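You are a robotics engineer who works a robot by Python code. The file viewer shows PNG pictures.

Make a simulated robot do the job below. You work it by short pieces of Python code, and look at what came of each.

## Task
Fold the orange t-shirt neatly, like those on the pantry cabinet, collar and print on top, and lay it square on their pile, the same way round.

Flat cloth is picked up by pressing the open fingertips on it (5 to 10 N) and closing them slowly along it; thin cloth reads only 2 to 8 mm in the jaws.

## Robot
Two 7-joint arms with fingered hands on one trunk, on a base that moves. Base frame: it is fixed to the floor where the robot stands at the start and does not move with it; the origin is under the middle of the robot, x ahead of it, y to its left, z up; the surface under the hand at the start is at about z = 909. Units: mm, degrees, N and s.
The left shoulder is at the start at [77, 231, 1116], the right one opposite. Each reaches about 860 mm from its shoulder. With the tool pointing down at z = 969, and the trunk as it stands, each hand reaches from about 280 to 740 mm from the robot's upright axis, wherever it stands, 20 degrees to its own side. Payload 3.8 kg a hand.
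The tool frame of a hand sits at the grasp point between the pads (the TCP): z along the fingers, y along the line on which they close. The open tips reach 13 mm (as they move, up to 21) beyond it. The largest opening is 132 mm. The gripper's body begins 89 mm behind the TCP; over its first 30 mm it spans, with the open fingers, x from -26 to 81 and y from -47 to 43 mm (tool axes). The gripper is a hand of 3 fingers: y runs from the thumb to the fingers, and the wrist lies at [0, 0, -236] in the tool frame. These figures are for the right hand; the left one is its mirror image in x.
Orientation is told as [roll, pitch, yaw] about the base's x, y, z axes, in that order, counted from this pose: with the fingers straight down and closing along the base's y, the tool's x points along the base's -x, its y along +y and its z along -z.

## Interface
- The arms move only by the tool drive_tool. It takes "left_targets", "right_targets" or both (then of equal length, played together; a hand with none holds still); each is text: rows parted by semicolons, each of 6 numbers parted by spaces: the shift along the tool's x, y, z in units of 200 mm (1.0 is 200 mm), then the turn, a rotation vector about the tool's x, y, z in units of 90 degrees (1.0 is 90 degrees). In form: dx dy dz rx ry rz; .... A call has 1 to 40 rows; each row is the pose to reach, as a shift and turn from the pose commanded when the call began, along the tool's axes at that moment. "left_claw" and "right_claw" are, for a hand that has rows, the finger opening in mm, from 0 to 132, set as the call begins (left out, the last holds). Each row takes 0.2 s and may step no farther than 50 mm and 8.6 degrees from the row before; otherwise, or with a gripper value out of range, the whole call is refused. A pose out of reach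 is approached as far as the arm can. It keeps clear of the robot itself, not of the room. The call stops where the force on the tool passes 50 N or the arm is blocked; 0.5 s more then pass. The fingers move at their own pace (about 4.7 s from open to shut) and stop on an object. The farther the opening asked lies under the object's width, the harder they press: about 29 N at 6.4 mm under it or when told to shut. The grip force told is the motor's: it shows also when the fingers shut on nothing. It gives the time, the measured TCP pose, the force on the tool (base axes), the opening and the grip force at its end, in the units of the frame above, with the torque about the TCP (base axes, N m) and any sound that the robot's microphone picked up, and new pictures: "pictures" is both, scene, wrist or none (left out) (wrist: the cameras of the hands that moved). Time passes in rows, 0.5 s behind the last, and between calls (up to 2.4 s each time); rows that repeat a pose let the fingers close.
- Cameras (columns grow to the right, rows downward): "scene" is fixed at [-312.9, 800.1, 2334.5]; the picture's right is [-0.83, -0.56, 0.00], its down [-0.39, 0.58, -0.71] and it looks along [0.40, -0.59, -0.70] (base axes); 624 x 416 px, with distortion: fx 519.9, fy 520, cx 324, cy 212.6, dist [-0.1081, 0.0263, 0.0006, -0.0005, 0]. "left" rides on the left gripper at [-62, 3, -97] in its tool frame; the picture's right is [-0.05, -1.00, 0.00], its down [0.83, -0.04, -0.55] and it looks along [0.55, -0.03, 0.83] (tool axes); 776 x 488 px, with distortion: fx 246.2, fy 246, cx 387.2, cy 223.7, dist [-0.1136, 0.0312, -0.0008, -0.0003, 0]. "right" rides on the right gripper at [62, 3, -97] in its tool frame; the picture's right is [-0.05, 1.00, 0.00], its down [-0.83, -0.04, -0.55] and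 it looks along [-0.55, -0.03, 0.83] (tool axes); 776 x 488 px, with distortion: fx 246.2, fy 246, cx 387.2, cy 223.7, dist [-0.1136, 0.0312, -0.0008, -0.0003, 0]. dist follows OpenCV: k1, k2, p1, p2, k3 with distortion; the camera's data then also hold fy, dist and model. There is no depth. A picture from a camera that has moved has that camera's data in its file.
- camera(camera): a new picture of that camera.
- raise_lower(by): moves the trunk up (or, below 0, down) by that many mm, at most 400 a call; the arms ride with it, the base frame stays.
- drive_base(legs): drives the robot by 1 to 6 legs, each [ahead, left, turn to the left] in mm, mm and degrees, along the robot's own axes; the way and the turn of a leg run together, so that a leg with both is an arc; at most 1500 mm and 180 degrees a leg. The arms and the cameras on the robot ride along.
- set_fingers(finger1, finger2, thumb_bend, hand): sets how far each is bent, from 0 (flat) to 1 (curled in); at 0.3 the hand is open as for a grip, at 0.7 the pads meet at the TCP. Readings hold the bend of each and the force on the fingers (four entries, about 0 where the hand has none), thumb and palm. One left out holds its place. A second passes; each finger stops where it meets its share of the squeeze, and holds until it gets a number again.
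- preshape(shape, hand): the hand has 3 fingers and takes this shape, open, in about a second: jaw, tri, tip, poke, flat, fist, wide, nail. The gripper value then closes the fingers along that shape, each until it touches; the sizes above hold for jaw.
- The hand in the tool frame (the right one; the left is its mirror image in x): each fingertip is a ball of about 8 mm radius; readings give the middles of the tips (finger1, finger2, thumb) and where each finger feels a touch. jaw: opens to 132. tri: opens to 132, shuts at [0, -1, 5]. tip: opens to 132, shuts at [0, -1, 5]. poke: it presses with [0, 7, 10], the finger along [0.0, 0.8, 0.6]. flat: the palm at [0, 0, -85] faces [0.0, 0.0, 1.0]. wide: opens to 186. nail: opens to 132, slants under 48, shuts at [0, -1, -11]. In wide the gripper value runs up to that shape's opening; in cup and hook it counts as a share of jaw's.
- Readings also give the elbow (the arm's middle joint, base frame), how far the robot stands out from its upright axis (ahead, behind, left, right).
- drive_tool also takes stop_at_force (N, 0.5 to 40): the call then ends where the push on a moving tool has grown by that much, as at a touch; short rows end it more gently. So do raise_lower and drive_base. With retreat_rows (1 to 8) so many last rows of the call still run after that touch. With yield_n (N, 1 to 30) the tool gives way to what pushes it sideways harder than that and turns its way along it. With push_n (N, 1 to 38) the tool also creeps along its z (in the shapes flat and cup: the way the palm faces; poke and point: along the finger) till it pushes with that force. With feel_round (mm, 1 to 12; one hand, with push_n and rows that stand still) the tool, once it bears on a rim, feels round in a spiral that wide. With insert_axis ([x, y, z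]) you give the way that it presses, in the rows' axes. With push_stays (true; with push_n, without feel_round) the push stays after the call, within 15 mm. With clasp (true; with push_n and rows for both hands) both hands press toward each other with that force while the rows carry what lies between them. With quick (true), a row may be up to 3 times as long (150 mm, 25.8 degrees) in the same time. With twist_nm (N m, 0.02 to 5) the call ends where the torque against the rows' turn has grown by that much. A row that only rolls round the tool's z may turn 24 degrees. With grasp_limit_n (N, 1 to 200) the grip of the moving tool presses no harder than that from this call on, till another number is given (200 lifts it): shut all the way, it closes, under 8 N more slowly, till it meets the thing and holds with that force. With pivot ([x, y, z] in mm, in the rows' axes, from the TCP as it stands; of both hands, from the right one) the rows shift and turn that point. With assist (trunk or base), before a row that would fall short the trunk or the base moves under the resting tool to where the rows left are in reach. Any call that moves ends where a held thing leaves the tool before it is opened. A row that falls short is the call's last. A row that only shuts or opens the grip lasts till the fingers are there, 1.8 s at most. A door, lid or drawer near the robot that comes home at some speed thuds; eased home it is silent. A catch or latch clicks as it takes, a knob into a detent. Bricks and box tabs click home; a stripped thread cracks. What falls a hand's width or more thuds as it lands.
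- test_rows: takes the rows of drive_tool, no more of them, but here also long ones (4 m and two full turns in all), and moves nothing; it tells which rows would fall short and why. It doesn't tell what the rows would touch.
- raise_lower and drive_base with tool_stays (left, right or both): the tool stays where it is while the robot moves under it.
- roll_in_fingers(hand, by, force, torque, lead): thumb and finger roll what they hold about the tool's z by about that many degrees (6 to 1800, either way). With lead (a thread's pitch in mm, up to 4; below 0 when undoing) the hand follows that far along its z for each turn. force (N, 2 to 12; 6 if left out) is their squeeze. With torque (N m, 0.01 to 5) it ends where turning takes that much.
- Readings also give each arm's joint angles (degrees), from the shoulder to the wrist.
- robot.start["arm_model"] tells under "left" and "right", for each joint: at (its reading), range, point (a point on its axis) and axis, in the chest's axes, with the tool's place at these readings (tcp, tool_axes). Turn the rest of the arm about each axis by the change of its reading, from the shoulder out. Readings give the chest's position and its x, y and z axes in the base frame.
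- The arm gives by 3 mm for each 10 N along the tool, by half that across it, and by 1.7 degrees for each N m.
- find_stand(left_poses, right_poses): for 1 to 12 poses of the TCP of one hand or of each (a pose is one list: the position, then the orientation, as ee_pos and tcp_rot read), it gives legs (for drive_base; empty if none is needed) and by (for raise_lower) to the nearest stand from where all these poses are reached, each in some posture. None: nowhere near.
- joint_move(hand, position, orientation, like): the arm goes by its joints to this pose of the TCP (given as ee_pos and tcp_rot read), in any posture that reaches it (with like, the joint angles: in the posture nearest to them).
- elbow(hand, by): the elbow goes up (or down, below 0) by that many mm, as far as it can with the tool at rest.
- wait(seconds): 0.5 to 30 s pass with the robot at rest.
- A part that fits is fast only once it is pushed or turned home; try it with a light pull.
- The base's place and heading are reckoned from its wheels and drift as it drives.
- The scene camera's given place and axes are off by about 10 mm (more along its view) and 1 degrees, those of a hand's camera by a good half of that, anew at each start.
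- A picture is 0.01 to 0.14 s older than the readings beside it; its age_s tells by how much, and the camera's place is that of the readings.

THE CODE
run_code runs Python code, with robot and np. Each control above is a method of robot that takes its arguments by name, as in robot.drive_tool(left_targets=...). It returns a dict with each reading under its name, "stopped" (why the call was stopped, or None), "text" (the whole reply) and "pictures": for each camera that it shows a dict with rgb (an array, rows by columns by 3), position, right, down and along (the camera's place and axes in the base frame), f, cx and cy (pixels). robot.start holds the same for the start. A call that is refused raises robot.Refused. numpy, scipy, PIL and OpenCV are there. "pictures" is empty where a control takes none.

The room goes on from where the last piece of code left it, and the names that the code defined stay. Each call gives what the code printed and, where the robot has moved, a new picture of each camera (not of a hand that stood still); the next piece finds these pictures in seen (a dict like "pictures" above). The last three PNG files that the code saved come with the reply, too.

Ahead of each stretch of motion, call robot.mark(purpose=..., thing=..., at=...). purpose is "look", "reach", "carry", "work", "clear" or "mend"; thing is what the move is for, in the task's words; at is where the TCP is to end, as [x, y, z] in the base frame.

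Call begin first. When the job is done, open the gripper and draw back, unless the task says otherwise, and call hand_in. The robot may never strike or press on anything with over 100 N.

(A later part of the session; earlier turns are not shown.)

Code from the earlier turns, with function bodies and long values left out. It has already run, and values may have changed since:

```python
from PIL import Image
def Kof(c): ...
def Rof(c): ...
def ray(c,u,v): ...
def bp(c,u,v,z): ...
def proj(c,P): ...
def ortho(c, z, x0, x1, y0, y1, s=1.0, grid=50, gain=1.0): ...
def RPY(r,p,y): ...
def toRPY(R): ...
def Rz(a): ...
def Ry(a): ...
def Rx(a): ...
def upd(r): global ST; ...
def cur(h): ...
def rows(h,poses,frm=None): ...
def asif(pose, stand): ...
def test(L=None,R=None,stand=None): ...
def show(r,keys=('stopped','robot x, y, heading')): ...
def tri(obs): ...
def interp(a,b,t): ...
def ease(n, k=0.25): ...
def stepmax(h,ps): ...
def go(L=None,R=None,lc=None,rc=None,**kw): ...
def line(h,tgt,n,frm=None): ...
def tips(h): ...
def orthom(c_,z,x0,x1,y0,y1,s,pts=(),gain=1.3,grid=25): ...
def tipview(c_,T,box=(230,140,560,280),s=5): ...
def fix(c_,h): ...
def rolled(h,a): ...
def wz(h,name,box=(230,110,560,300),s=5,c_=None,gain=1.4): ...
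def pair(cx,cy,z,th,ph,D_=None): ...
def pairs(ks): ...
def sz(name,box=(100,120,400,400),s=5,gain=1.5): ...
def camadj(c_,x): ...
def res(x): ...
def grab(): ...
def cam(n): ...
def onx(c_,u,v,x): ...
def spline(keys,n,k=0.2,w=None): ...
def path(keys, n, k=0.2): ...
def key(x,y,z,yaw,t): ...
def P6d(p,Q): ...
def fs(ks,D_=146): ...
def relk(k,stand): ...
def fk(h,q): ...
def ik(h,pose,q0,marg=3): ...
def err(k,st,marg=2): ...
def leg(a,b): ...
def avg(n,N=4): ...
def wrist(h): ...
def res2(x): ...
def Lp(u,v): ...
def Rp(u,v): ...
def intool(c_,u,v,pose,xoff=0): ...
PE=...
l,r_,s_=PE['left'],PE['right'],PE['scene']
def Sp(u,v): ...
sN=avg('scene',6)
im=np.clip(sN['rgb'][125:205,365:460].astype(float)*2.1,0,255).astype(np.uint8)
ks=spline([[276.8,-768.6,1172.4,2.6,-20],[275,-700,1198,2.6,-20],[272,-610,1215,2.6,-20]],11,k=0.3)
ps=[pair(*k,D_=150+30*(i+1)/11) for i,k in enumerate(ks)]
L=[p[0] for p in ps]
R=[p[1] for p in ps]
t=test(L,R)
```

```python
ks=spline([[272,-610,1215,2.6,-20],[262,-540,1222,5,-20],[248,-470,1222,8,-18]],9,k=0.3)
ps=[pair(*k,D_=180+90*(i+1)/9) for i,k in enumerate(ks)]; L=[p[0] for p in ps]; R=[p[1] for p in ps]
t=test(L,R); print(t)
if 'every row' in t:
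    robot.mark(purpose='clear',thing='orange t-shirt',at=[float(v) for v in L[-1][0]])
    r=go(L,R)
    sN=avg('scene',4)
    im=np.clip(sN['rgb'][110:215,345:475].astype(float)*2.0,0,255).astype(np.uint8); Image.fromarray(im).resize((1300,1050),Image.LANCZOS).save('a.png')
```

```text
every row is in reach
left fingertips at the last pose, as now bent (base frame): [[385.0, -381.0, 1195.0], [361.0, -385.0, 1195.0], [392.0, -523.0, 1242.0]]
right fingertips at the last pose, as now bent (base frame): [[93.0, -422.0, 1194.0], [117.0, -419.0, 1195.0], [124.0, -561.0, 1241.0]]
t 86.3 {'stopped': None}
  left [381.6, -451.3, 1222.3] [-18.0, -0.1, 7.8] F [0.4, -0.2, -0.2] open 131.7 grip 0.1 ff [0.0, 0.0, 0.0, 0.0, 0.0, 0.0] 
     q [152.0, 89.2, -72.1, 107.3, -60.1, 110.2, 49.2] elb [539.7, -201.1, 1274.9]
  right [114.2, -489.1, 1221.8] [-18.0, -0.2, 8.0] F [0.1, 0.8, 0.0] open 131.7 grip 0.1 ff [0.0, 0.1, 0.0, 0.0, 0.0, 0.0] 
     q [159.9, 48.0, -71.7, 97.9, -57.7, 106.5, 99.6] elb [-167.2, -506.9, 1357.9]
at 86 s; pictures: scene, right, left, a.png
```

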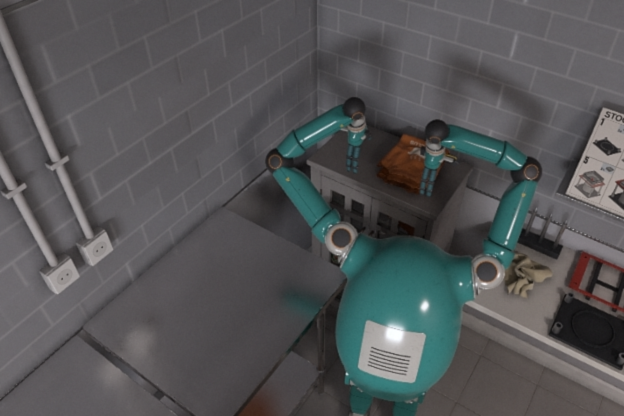

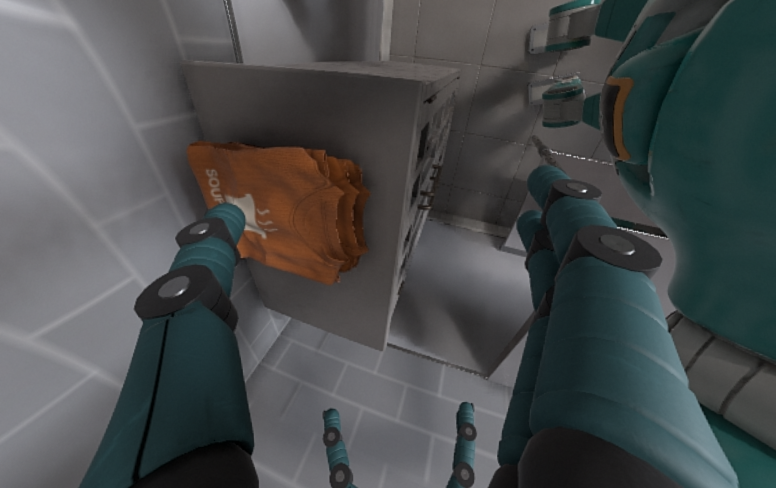

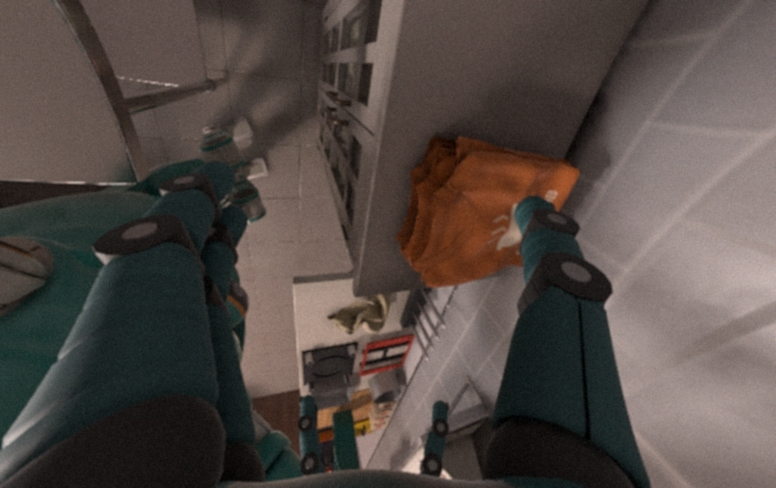

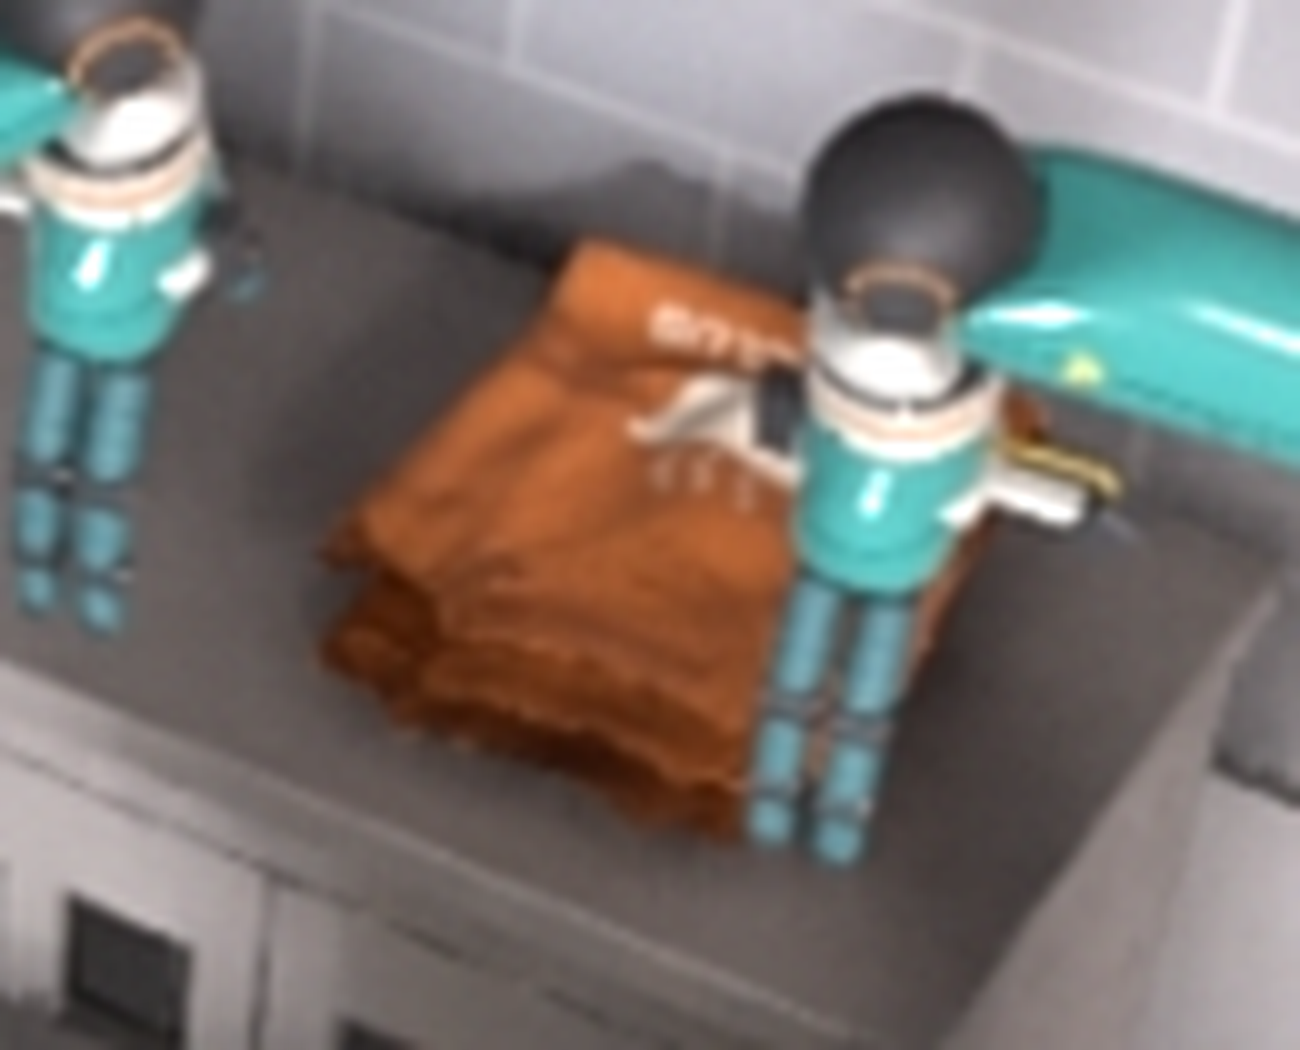

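Request:
hand_in()

```text
Handed in.
```

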